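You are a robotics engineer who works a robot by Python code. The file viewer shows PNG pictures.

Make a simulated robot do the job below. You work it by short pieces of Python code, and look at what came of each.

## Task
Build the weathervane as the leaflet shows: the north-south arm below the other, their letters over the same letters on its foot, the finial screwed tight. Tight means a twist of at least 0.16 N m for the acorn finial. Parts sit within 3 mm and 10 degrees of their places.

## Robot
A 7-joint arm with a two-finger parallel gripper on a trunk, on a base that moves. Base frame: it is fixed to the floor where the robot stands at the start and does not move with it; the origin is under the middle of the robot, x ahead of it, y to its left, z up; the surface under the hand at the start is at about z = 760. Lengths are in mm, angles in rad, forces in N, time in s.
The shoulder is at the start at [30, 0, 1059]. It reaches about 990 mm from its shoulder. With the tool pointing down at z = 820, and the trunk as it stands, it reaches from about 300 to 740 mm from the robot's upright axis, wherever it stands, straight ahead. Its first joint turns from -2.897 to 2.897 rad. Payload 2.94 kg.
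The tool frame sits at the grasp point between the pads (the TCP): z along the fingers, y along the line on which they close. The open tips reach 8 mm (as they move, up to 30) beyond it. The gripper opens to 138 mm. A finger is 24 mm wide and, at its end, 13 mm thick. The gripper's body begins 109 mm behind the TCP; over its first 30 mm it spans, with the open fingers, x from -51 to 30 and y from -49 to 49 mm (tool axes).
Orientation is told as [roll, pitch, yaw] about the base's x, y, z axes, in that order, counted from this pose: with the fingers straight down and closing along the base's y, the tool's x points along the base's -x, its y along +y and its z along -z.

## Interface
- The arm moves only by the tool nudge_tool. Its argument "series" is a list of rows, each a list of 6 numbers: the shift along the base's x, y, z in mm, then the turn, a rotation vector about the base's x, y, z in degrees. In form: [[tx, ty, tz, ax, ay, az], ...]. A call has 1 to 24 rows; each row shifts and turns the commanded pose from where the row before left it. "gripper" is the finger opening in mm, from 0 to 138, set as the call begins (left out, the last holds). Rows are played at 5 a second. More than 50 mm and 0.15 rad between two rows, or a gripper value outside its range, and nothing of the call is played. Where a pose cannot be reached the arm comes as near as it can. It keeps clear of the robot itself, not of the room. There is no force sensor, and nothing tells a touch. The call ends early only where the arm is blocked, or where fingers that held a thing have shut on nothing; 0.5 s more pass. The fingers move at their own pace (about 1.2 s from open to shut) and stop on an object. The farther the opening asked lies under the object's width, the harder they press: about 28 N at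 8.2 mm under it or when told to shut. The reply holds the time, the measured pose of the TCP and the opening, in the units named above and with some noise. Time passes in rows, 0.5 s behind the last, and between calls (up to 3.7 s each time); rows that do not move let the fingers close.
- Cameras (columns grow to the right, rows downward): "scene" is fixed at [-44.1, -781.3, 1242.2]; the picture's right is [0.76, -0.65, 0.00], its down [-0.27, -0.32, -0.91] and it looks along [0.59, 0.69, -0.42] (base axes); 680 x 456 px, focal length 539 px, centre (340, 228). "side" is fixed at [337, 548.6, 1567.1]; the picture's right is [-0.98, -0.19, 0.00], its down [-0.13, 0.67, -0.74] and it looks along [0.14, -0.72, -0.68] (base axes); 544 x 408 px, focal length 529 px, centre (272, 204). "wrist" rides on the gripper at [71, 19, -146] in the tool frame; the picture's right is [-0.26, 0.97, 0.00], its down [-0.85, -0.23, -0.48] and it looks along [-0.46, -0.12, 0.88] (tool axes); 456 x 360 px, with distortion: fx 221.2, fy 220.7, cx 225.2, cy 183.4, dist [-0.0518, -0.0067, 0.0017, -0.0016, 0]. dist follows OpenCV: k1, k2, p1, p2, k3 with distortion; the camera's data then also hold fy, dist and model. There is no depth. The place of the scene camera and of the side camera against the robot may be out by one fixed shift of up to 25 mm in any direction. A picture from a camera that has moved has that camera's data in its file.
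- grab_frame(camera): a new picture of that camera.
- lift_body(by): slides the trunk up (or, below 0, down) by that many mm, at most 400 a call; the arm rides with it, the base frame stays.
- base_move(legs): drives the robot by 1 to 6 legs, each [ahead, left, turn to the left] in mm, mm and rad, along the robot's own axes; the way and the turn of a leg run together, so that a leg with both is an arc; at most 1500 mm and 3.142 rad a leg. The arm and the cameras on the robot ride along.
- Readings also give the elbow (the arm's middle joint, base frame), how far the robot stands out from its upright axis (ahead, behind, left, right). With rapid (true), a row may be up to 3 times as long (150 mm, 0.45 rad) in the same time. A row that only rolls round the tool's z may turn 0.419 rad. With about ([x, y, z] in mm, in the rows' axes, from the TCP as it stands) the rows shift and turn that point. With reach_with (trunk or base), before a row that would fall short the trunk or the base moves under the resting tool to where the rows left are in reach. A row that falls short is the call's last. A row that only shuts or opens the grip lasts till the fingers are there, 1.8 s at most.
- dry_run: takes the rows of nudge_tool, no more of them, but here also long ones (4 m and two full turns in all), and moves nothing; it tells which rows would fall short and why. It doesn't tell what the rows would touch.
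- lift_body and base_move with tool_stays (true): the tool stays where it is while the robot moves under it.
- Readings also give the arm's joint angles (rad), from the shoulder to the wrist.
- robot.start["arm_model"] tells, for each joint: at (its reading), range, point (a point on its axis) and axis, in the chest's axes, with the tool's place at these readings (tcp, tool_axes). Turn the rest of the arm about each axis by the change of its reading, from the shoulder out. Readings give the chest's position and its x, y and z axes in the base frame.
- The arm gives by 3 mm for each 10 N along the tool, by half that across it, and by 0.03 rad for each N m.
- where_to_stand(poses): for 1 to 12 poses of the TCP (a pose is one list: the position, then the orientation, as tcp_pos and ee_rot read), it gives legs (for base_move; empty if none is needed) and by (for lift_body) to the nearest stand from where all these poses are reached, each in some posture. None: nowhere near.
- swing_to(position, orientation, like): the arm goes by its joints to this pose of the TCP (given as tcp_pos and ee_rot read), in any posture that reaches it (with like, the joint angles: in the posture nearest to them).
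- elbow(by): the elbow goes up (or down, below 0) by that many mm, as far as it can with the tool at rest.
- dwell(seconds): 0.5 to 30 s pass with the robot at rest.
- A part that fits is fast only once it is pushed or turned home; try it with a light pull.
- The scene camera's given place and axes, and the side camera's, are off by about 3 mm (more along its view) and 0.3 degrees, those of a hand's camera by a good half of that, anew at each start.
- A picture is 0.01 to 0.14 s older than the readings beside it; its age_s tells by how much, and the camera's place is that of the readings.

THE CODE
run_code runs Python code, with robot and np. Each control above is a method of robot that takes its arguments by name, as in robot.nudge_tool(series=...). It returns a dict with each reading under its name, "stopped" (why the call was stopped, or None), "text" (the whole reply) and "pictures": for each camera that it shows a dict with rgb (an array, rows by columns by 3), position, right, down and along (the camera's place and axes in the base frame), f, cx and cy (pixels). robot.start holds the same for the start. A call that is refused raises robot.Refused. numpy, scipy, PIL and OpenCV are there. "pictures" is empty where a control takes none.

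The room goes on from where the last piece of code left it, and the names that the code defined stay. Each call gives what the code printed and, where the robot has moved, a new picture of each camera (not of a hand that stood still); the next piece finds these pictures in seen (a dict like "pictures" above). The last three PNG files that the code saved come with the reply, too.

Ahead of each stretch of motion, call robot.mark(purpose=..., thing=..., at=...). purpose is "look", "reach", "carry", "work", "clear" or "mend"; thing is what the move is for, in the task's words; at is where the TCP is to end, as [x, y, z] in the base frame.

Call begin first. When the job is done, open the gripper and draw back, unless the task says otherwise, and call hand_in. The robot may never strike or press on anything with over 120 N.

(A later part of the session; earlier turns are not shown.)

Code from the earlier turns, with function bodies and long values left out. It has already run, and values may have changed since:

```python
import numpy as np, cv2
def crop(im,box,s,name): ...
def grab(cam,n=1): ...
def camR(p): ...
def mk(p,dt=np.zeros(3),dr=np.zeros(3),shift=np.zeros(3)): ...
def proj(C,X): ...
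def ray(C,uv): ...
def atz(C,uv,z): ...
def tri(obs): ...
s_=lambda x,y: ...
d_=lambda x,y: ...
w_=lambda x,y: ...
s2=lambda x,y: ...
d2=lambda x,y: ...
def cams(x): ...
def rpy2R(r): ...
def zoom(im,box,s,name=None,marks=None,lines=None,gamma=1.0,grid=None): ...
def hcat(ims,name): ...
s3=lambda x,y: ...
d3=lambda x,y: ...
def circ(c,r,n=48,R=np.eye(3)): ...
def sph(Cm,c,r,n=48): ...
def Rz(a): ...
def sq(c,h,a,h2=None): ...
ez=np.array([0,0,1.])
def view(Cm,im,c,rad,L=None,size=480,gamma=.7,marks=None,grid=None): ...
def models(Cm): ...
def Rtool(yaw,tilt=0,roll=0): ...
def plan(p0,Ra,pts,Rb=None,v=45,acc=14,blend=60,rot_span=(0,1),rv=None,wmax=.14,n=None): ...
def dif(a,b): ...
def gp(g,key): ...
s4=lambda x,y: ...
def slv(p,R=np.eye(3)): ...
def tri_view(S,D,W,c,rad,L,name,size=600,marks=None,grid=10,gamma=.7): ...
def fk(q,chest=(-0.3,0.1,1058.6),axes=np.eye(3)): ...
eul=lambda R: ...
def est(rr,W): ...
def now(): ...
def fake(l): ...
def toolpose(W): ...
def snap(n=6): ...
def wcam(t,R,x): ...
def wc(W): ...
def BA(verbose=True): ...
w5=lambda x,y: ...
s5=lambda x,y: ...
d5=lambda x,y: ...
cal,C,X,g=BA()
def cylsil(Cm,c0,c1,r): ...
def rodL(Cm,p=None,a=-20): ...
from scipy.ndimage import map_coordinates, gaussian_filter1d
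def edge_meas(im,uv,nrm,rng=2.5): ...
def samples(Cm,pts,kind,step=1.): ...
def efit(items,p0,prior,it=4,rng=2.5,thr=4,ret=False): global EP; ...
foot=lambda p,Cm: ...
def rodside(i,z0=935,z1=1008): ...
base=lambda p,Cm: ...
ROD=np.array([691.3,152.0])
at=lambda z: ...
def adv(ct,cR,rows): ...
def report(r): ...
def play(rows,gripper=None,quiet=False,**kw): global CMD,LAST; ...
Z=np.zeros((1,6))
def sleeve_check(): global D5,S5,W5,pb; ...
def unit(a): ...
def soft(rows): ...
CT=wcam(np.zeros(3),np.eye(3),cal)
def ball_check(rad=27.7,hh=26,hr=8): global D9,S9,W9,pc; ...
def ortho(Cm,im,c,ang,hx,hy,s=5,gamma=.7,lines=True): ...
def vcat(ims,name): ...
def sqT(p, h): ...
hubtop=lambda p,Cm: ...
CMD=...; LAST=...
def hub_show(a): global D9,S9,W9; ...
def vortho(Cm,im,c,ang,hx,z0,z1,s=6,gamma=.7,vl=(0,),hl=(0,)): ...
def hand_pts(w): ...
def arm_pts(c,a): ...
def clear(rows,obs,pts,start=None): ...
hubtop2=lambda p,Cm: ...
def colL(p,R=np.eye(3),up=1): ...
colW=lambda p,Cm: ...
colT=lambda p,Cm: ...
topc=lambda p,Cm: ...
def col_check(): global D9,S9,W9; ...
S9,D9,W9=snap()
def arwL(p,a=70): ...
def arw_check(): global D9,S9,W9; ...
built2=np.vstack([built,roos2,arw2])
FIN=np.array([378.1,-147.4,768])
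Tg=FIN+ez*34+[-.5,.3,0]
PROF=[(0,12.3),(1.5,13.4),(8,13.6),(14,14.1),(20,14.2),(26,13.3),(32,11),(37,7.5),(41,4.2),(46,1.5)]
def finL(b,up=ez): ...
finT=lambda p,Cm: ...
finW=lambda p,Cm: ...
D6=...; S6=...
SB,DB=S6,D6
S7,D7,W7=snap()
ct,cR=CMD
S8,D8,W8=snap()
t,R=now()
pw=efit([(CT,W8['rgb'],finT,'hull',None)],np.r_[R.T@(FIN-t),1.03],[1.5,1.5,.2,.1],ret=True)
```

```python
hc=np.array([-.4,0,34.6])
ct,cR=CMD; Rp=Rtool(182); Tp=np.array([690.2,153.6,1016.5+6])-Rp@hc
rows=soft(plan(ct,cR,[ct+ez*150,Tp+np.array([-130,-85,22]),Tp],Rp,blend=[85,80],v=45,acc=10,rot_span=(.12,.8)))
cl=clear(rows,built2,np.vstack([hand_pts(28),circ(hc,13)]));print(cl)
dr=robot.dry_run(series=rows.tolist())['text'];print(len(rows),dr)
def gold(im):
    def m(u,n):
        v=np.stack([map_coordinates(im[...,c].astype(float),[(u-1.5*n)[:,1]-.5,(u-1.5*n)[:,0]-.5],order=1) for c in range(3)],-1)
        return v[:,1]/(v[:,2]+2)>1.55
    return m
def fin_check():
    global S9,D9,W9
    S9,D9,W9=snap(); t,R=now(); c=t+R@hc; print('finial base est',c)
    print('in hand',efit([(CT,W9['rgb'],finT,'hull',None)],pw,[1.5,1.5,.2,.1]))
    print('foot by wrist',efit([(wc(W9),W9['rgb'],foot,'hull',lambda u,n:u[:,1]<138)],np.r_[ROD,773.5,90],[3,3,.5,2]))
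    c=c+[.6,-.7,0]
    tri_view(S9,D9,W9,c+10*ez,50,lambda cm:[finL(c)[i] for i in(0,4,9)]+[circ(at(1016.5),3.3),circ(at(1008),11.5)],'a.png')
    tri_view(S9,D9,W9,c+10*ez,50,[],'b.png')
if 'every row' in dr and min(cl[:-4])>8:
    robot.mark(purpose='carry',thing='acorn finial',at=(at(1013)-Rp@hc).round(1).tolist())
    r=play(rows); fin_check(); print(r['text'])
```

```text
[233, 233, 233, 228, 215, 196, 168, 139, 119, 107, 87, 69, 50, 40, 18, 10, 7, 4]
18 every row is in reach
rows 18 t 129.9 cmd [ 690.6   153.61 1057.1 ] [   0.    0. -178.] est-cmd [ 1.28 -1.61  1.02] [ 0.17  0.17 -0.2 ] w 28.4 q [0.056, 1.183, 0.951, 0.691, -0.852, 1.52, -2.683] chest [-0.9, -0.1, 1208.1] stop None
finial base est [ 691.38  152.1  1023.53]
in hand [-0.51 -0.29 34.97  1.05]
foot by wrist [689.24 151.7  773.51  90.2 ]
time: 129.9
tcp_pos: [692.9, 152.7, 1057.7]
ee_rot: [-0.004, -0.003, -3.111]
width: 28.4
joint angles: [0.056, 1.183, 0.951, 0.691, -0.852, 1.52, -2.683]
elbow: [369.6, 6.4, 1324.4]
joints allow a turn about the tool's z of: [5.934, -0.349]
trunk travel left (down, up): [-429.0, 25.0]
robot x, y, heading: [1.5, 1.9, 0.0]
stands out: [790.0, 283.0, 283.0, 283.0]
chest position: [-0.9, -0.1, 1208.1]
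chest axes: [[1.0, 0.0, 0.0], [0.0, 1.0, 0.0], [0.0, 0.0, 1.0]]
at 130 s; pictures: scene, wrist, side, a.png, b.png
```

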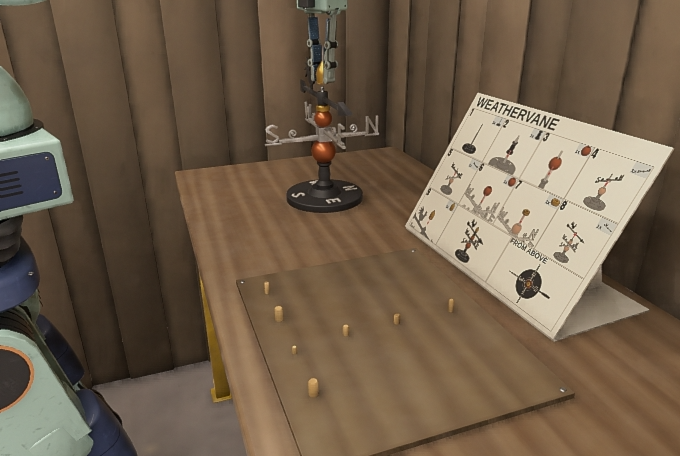

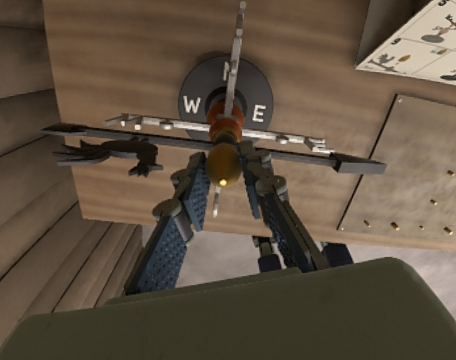

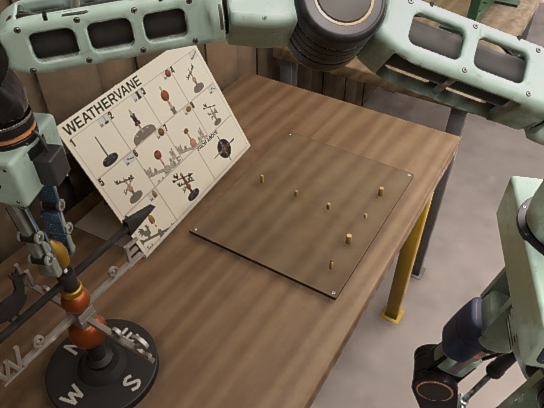

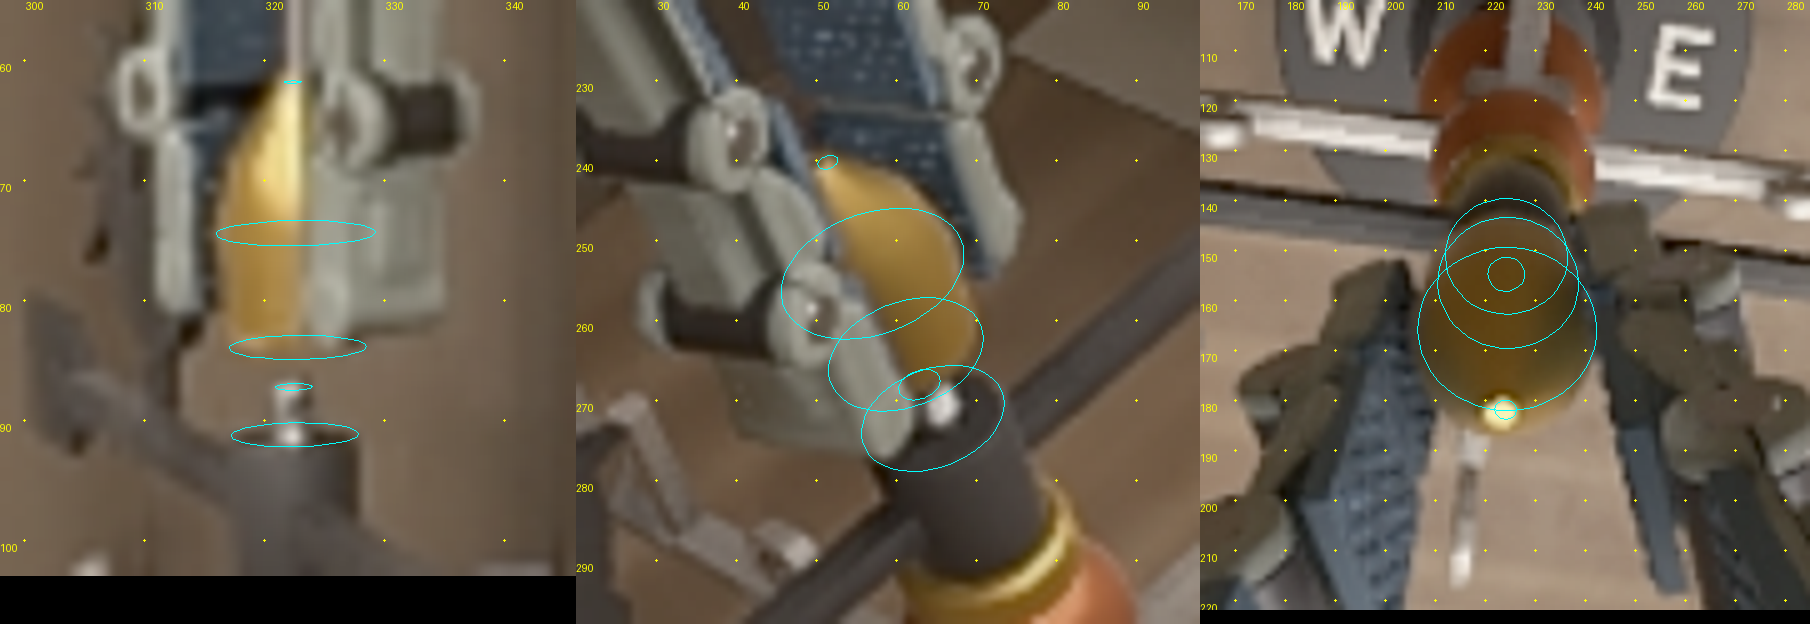

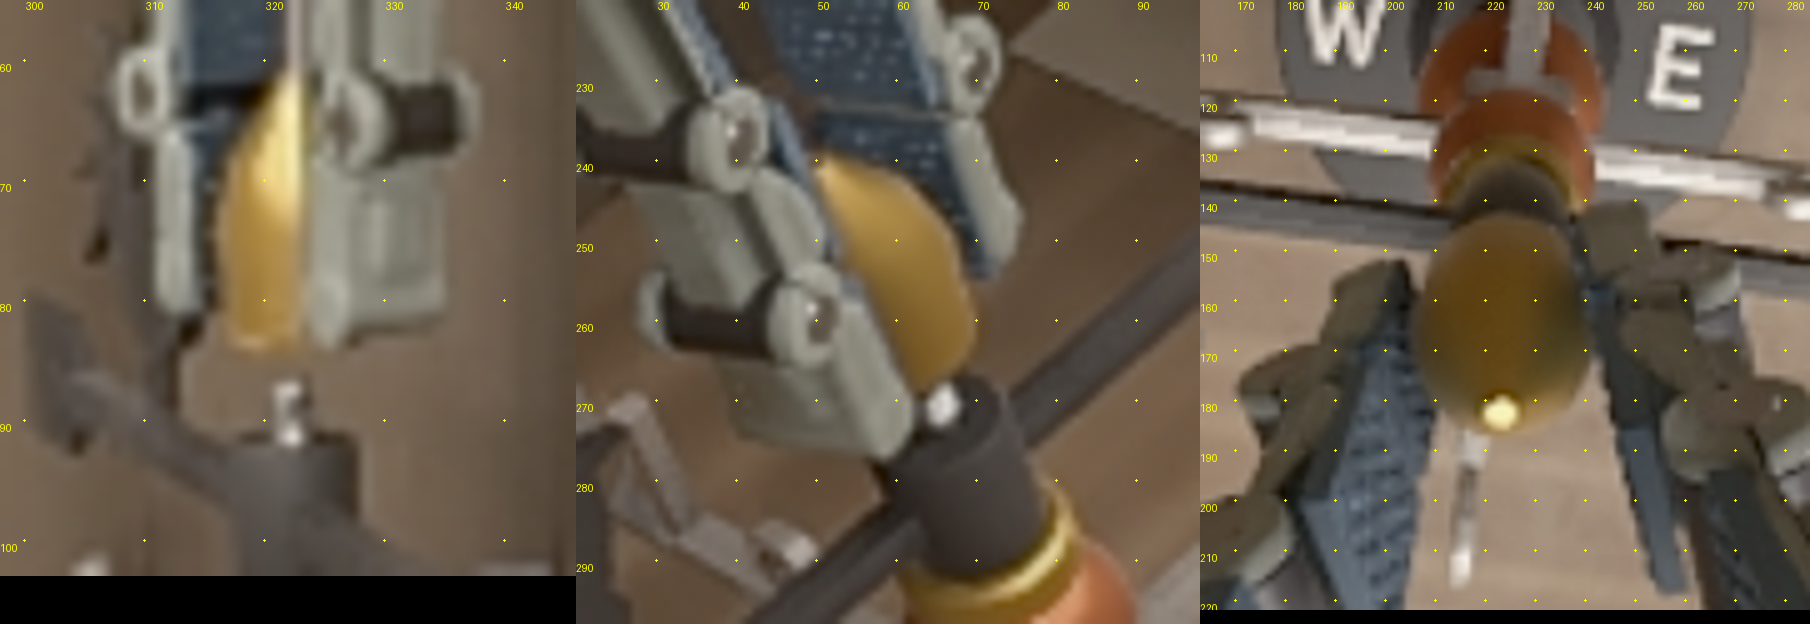

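```python
r=play([[-.5,0,-2,0,0,0],[0,0,-3,0,0,0],[0,0,-2.5,0,0,0],[0,0,-1.5,0,0,0],[0,0,-1,0,0,0]]); fin_check()
```

```text
rows 5 t 131.2 cmd [ 690.1   153.61 1047.1 ] [   0.    0. -178.] est-cmd [ 0.26 -1.32  2.44] [ 0.04  0.4  -0.18] w 28.4 q [0.061, 1.189, 0.948, 0.712, -0.852, 1.504, -2.674] chest [-0.1, -0.7, 1207.9] stop None
finial base est [ 689.72  152.31 1014.94]
in hand [-0.71 -0.35 34.99  1.05]
foot by wrist [690.18 152.46 773.51  90.01]
at 131 s; pictures: scene, wrist, side, a.png, b.png
```

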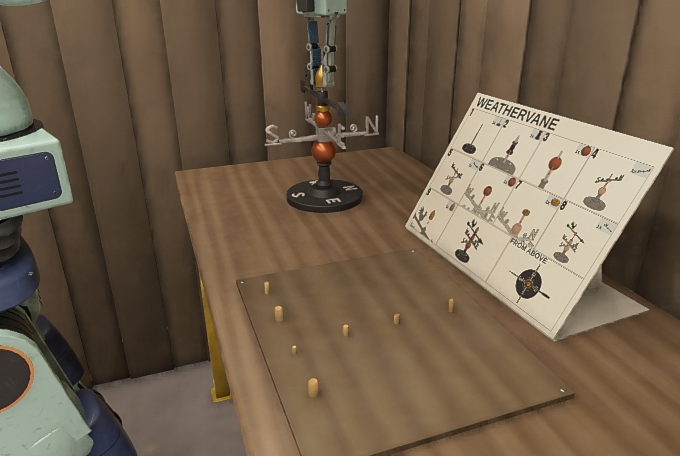

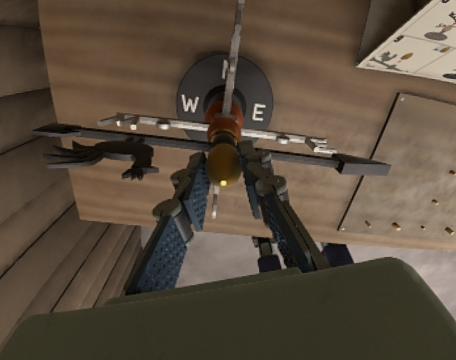

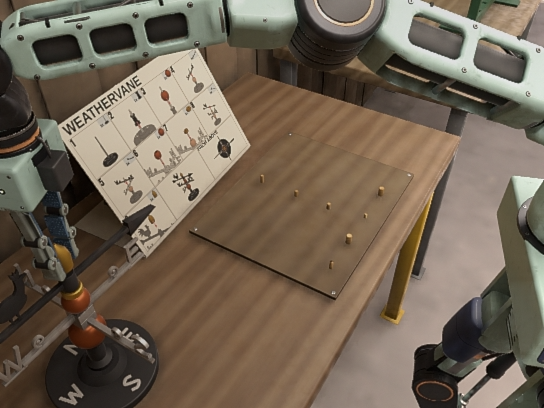

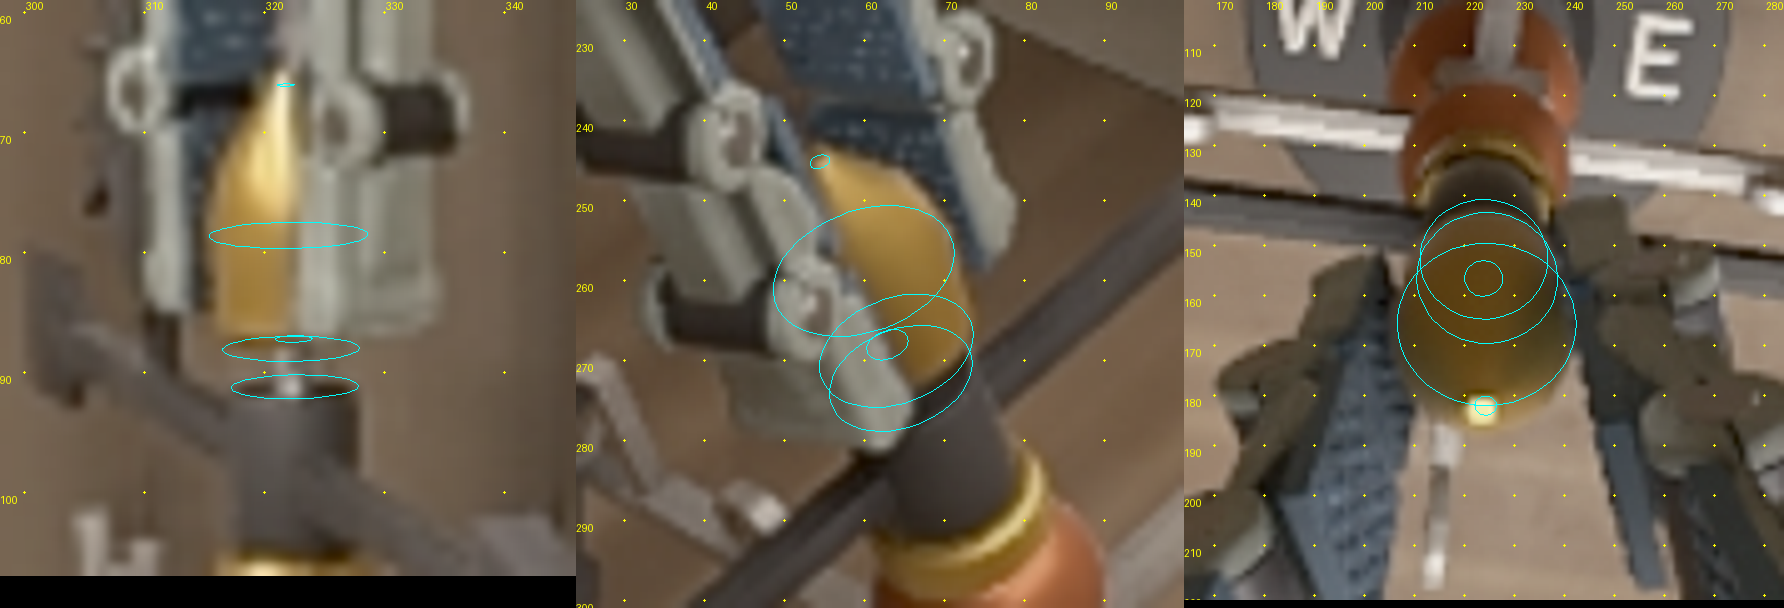

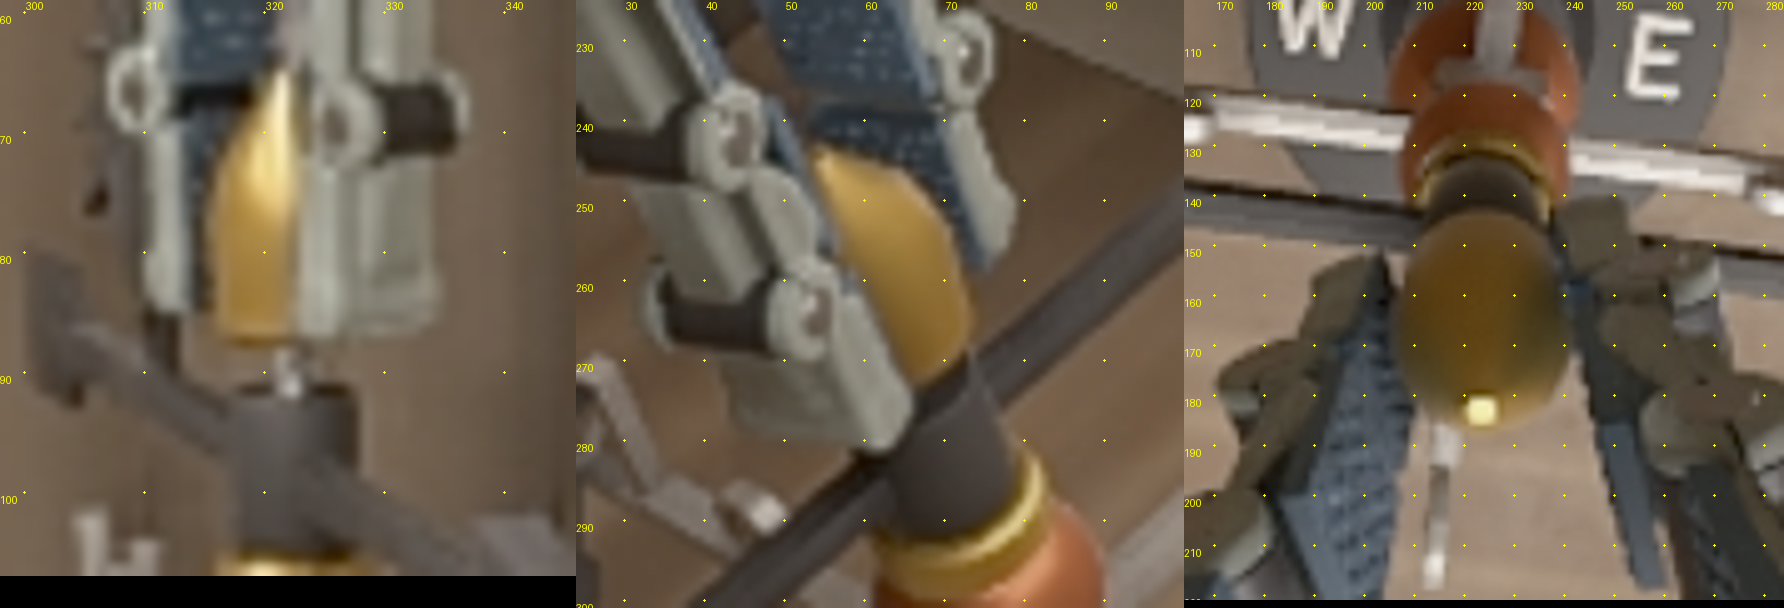

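```python
def axis_views(S,D,z0=990,z1=1075,name='a.png',s=11):
    ims=[]
    for k,v in(('S',S),('D',D)):
        d=at(0)-C[k]['c']; a=np.degrees(np.arctan2(d[1],d[0]))-90
        ims.append(vortho(C[k],v['rgb'],at(0),a,36,z0,z1,s=s,vl=(-14.4,0,14.4),hl=(1008,1016.5,1062.5)))
    hcat(ims,name)
S9,D9,W9=snap(12)
axis_views(S9,D9); axis_views(SB,DB,name='b.png')
for k in 'SD':
    d=at(0)-C[k]['c'];print(k,np.degrees(np.arctan2(d[1],d[0]))-90)
```

```text
S -38.43736111851914
D -138.130825701027
at 131 s; pictures: a.png, b.png
```

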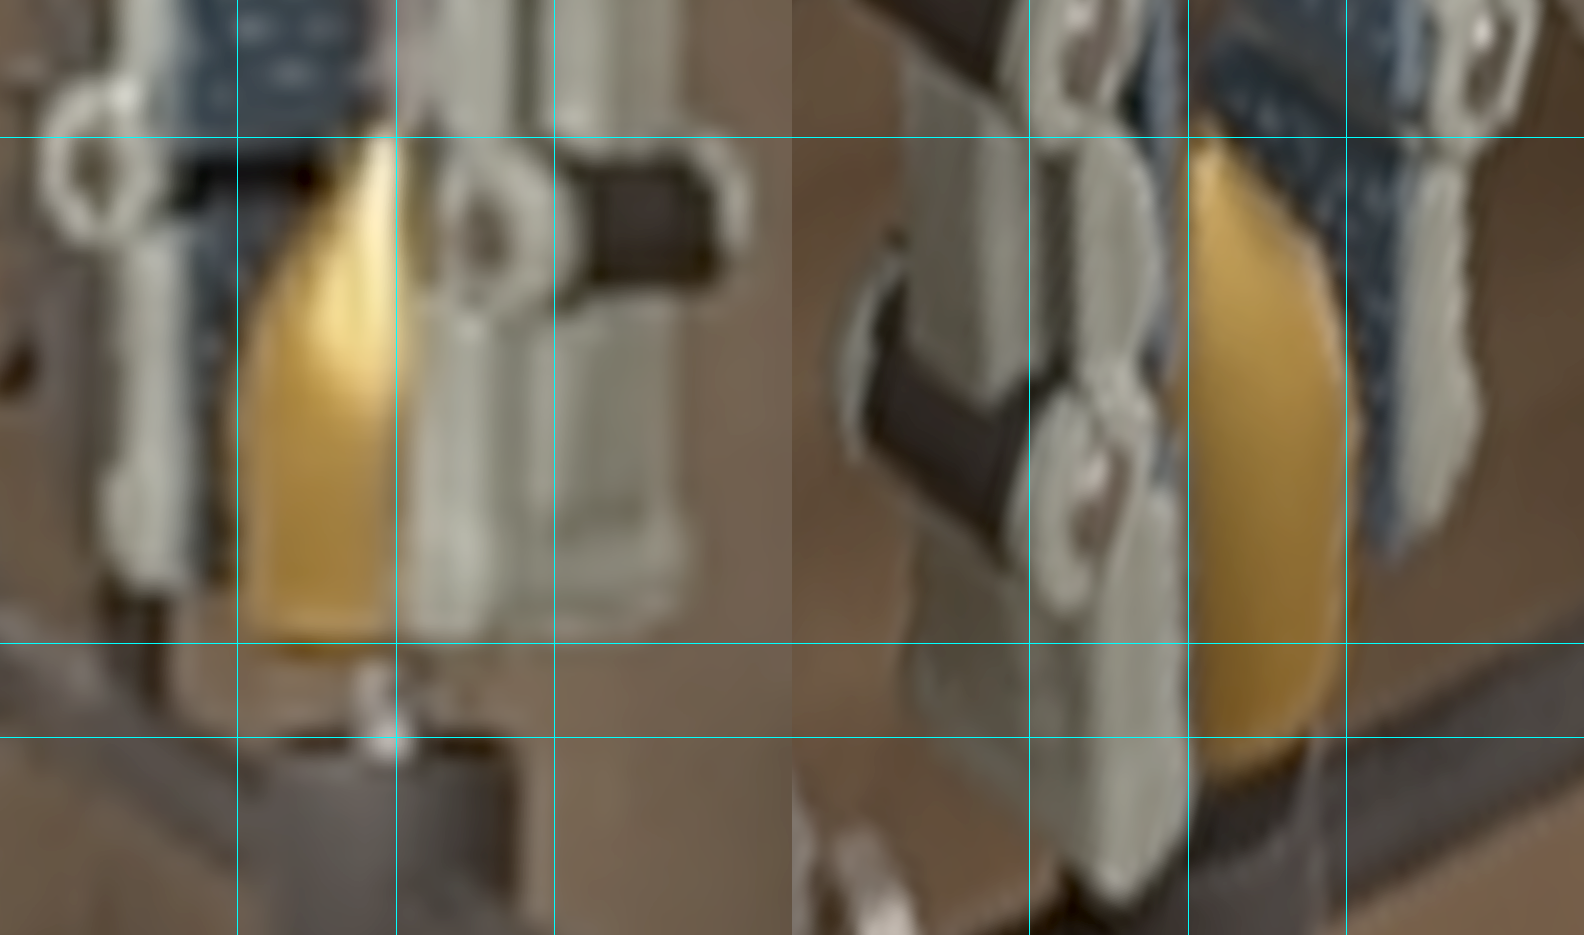

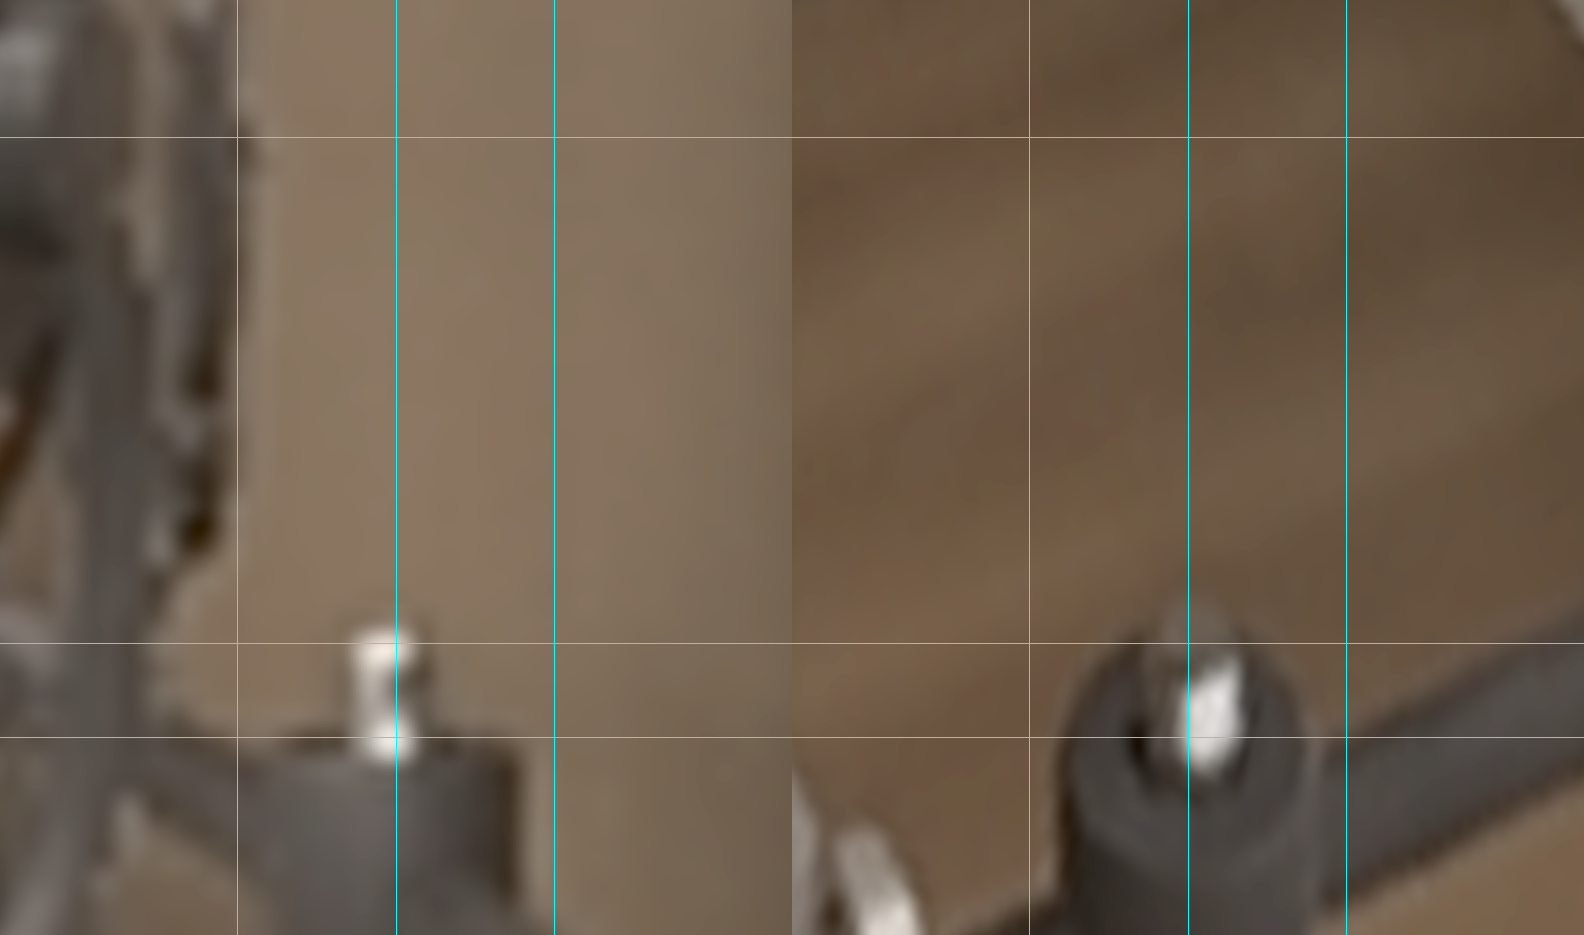

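```python
r=play([[1.0,.2,2,0,0,0],[0,0,0,0,0,0],[0,0,-1.5,0,0,0],[0,0,-1.5,0,0,0]])
def fin_look(name='a.png'):
    global S9,D9,W9
    S9,D9,W9=snap(10); t,R=now(); print('finial base est',t+R@hc,'in hand',efit([(CT,W9['rgb'],finT,'hull',None)],pw,[1.5,1.5,.2,.1]))
    axis_views(S9,D9,name=name); HIST.append((S9,D9,W9,CMD,LAST))
HIST=[(S9,D9,W9,None,None)]
fin_look()
```

```text
rows 4 t 132.1 cmd [ 691.1   153.81 1046.1 ] [   0.    0. -178.] est-cmd [-0.67 -1.61  3.67] [-0.05  0.4  -0.21] w 28.4 q [0.059, 1.189, 0.946, 0.709, -0.852, 1.506, -2.674] chest [-0.2, -0.8, 1207.9] stop None
finial base est [ 689.79  152.16 1015.17] in hand [-0.73 -0.37 34.98  1.05]
at 132 s; pictures: scene, wrist, side, a.png
```

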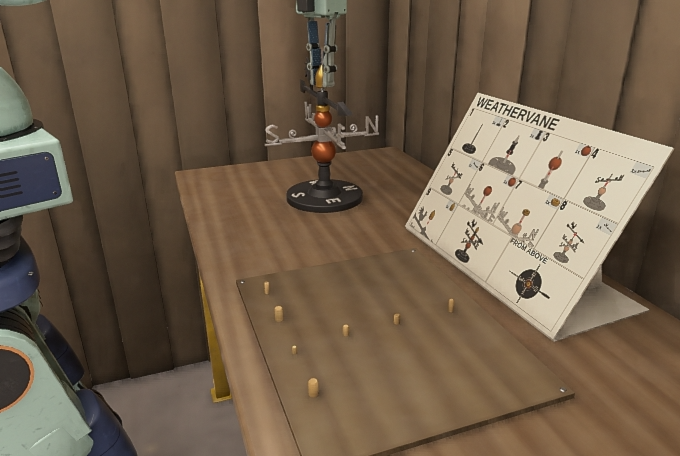

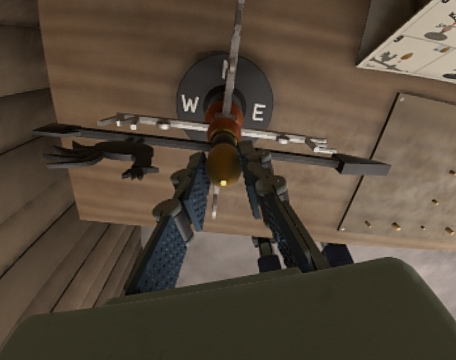

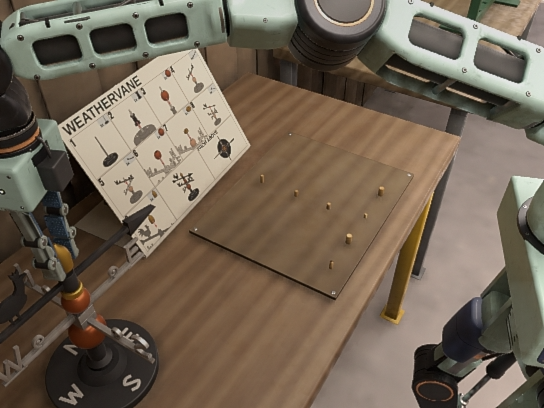

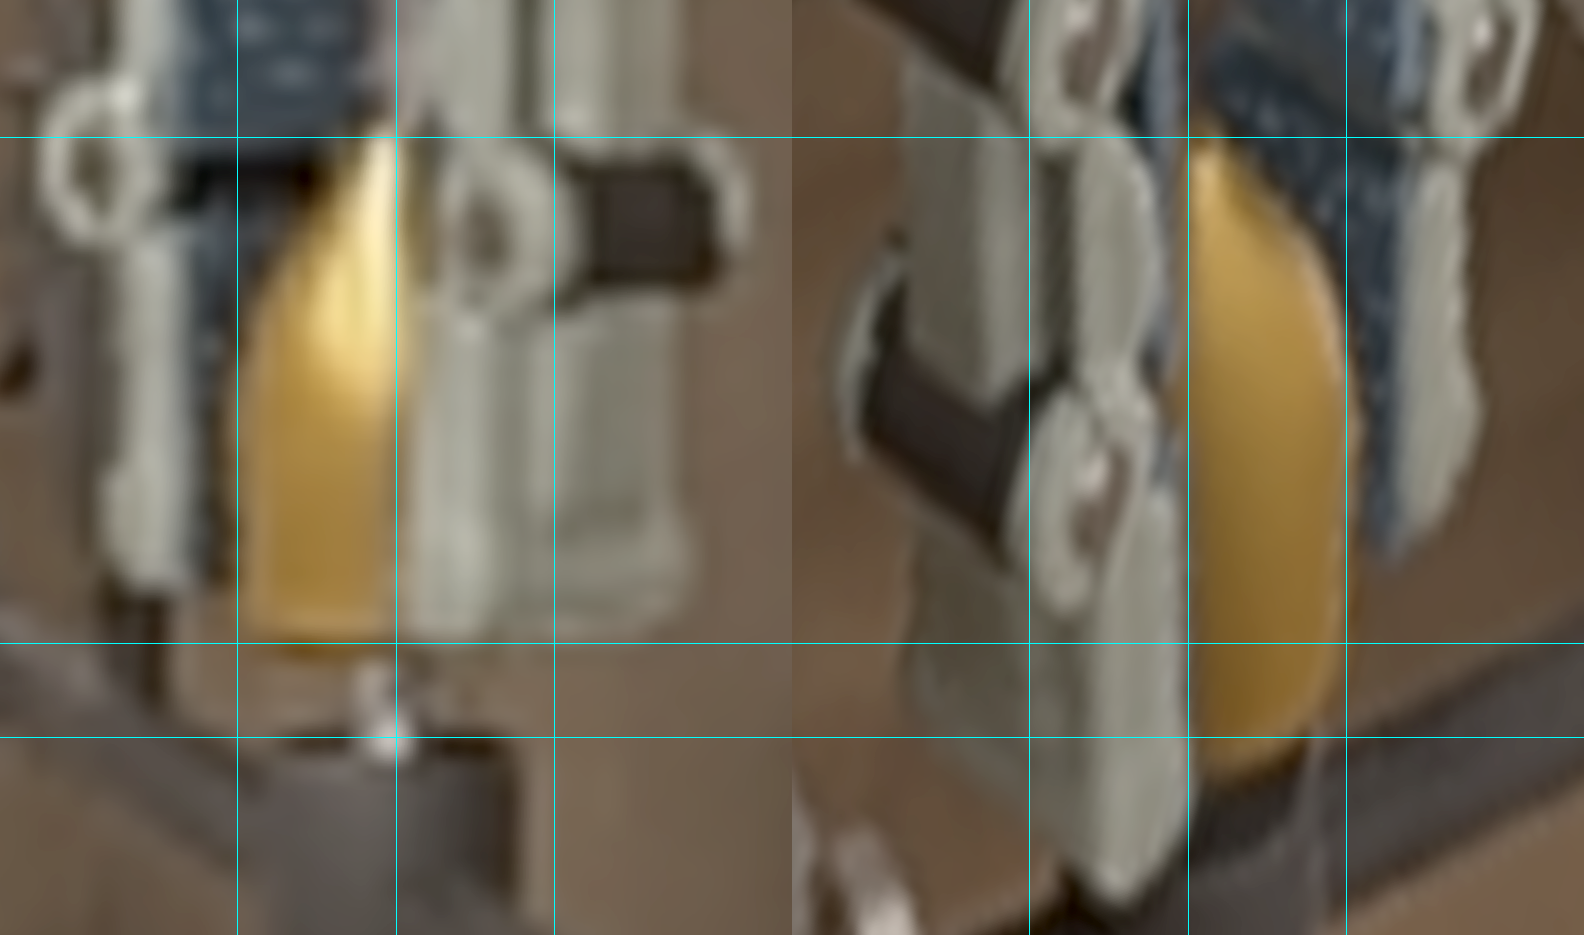

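```python
robot.mark(purpose='work',thing='acorn finial',at=(CMD[0]-5*ez).round(1).tolist())
r=play([[0,0,0,0,0,-a] for a in (8,15,20,20,17,10)]); fin_look()
```

```text
rows 6 t 133.7 cmd [ 691.1   153.81 1046.1 ] [-0.  0. 92.] est-cmd [-1.06 -1.92  3.55] [0.14 0.18 0.2 ] w 28.4 q [0.019, 1.14, 0.757, 0.721, -0.677, 1.452, -1.154] chest [-1.1, -1.1, 1209.2] stop None
finial base est [ 689.92  152.38 1015.05] in hand [-0.95 -0.23 34.86  1.04]
at 134 s; pictures: scene, wrist, side, a.png
```

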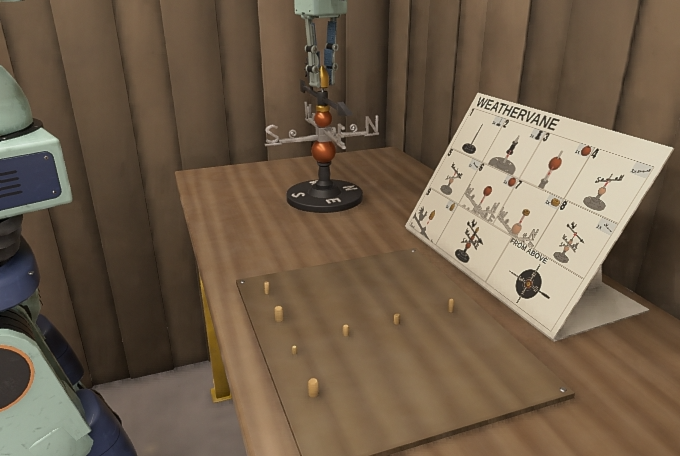

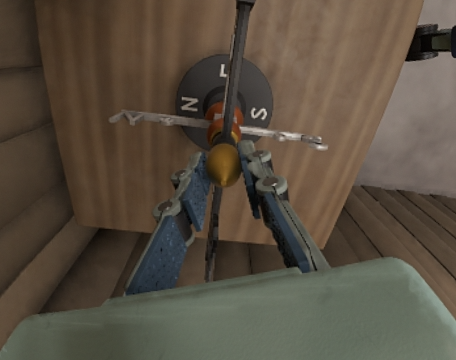

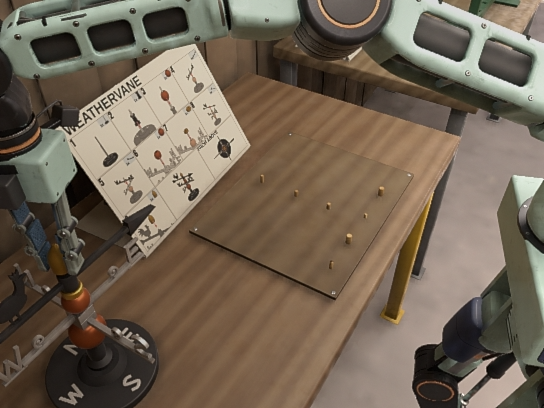

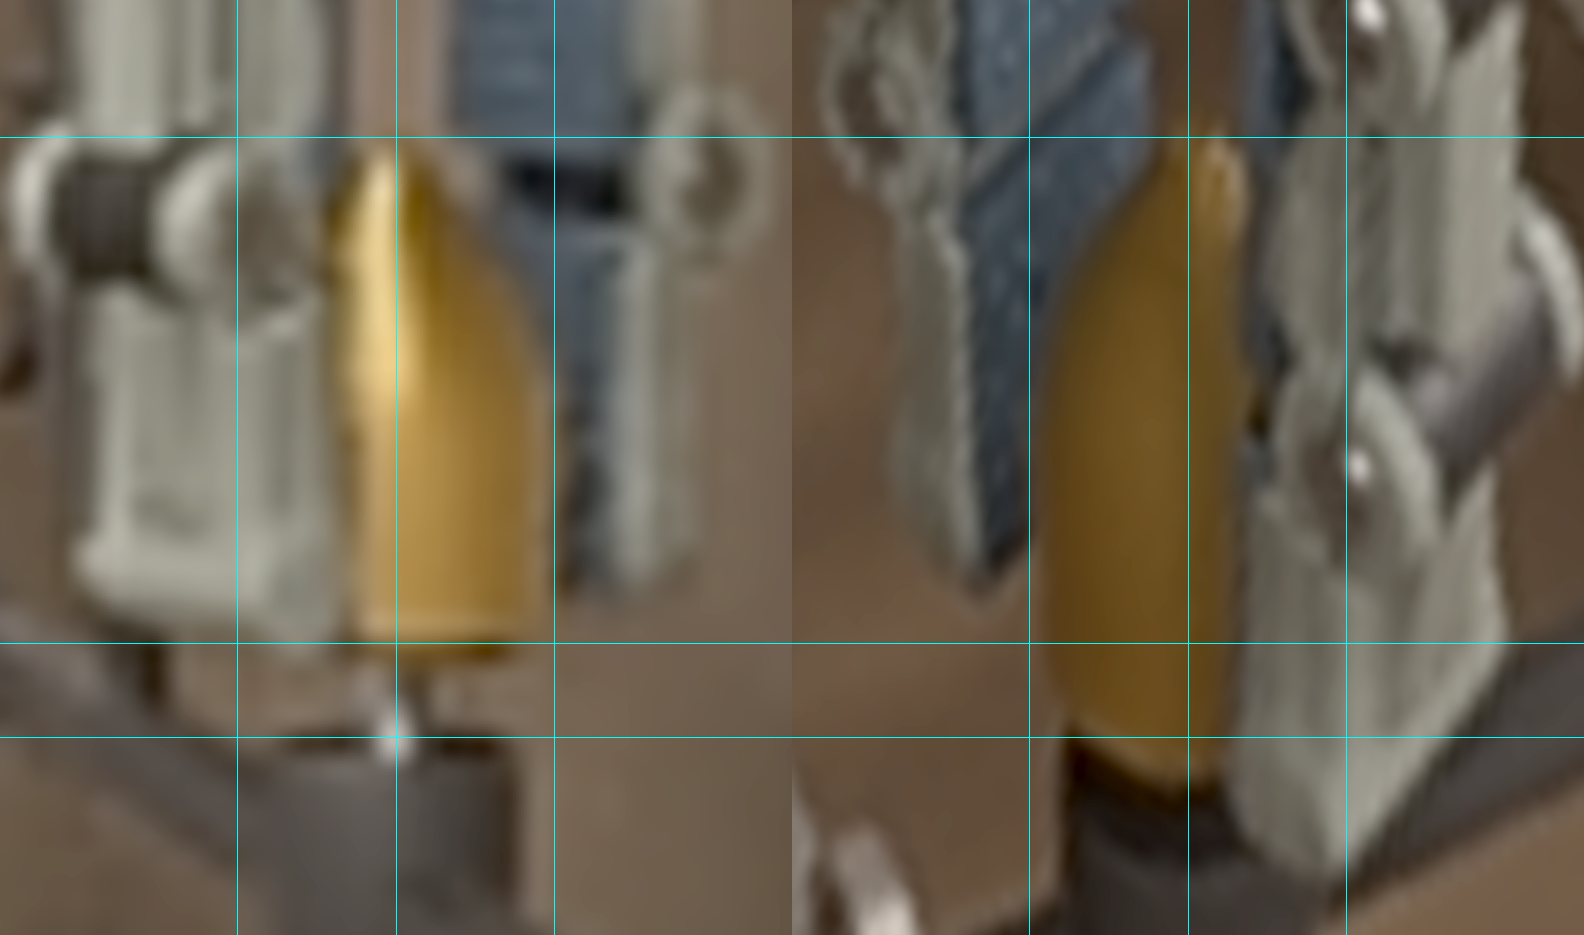

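```python
r=play([[1.0,.5,0,0,0,-8]]+[[0,0,0,0,0,-a] for a in (15,17,10)]); fin_look()
```

```text
rows 4 t 134.9 cmd [ 692.1   154.31 1046.1 ] [ 0.  0. 42.] est-cmd [-2.03 -2.27  3.28] [0.18 0.14 0.4 ] w 28.4 q [-0.007, 1.119, 0.66, 0.721, -0.588, 1.431, -0.312] chest [-1.6, -1.1, 1208.7] stop None
finial base est [ 690.29  152.42 1014.78] in hand [-0.85 -0.31 34.94  1.04]
at 135 s; pictures: scene, wrist, side, a.png
```

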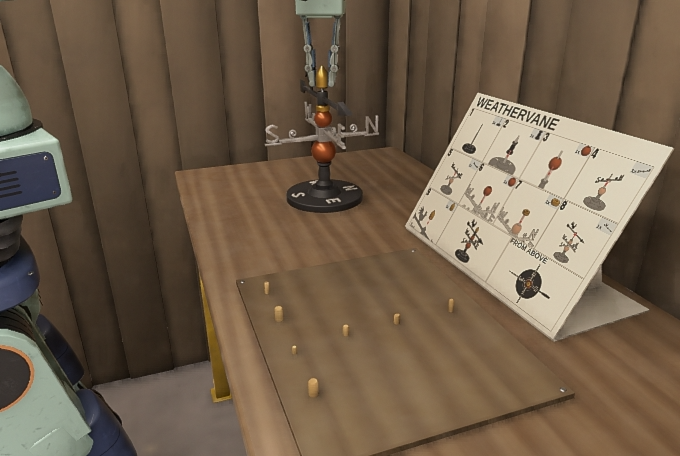

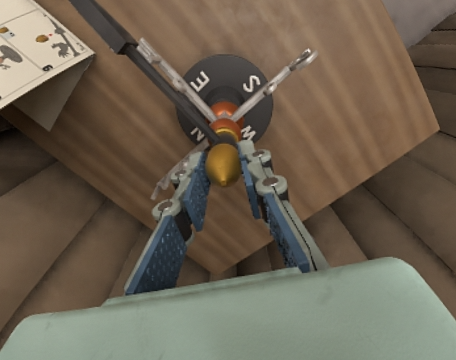

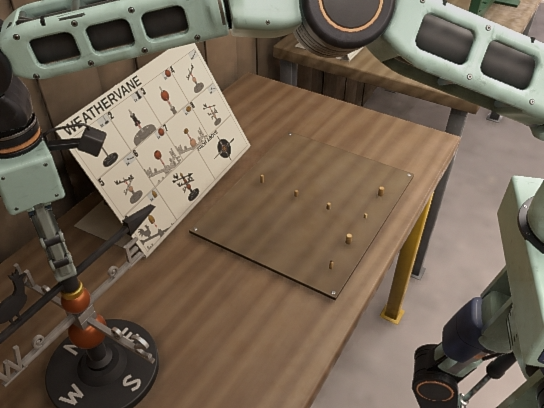

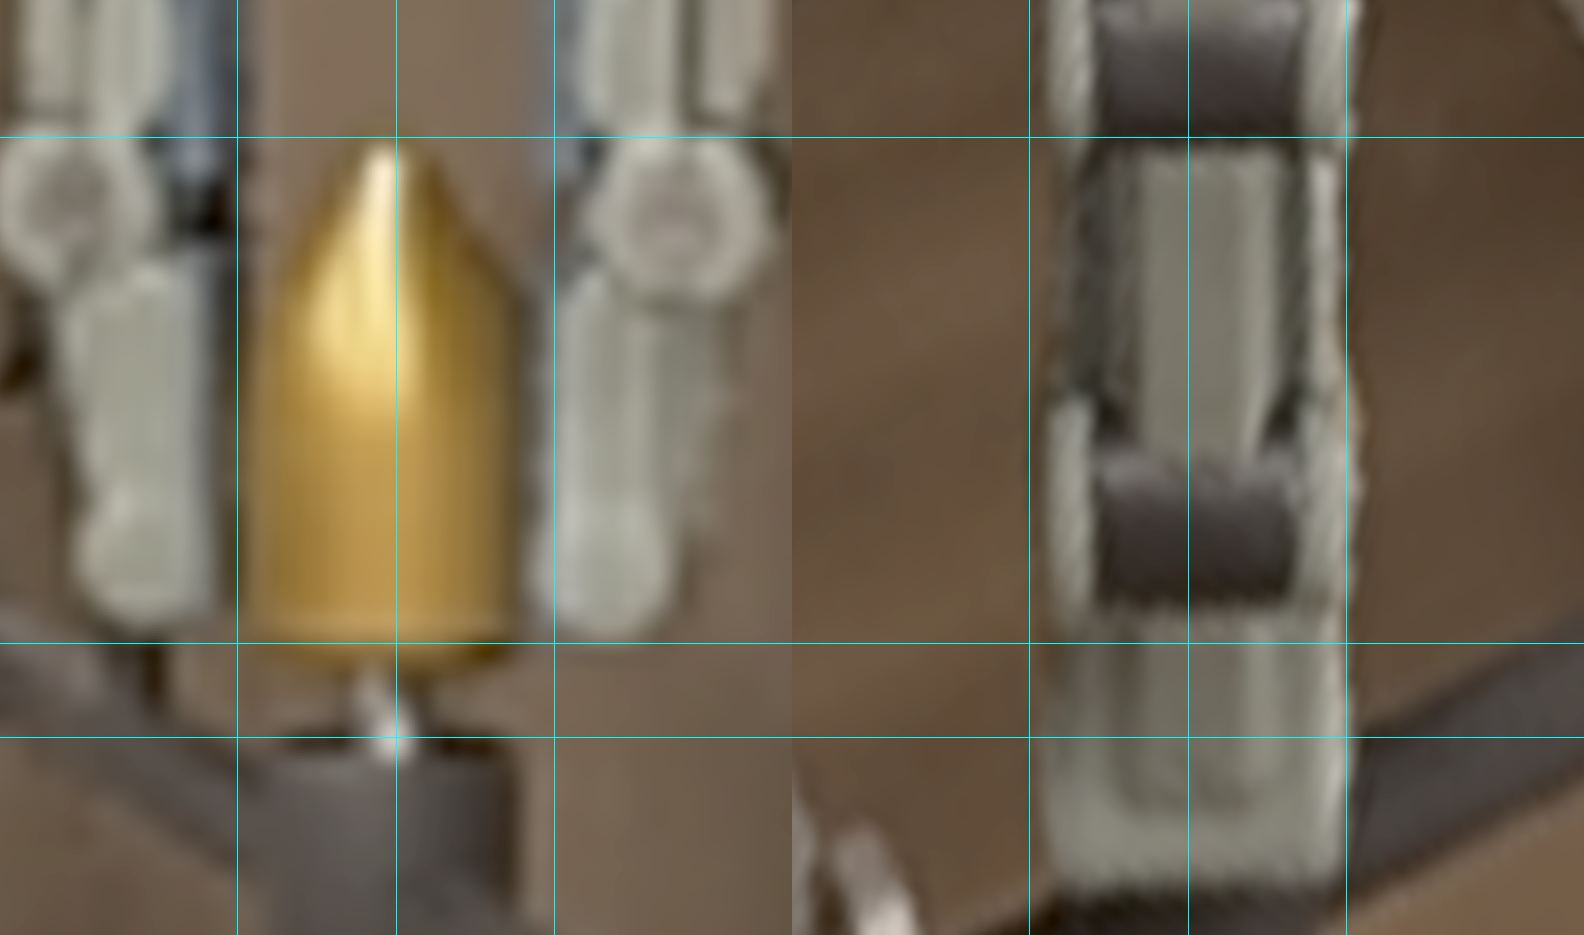

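```python
print('foot',efit([(C['S'],S9['rgb'],foot,'hull',None),(C['D'],D9['rgb'],foot,'hull',None)],np.r_[ROD,773.5,90],[3,3,.2,2]))
print(LAST['text'])
rows=[[-1.4,-.6,-.5,0,0,-8]]+[[0,0,0,0,0,-a] for a in (16,20,20,16,10)]
r=play(rows); fin_look('a.png')
hcat([ortho(C['D'],v['rgb'],at(774),-20.5,95,95,s=4) for v in(DB,D9)],'b.png')
```

```text
foot [691.31 152.11 773.5   90.01]
time: 134.9
tcp_pos: [690.5, 153.2, 1049.6]
ee_rot: [0.005, 0.0, 0.74]
width: 28.4
joint angles: [-0.007, 1.119, 0.66, 0.721, -0.588, 1.431, -0.312]
elbow: [365.1, 25.4, 1342.1]
joints allow a turn about the tool's z of: [3.491, -2.793]
trunk travel left (down, up): [-429.0, 25.0]
robot x, y, heading: [1.5, 1.9, 0.0]
stands out: [745.0, 283.0, 283.0, 283.0]
chest position: [-1.6, -1.1, 1208.7]
chest axes: [[1.0, 0.0, 0.0015], [0.0, 1.0, 0.0003], [-0.0015, -0.0003, 1.0]]
rows 6 t 136.4 cmd [ 690.7   153.71 1045.6 ] [  0.   0. -48.] est-cmd [-0.54 -2.05  3.7 ] [ 0.06 -0.06  0.16] w 28.4 q [-0.075, 1.075, 0.433, 0.731, -0.384, 1.391, 1.199] chest [-1.1, -0.1, 1208.7] stop None
finial base est [ 690.46  151.41 1014.7 ] in hand [-0.92 -0.46 34.9   1.05]
at 136 s; pictures: scene, wrist, side, a.png, b.png
```

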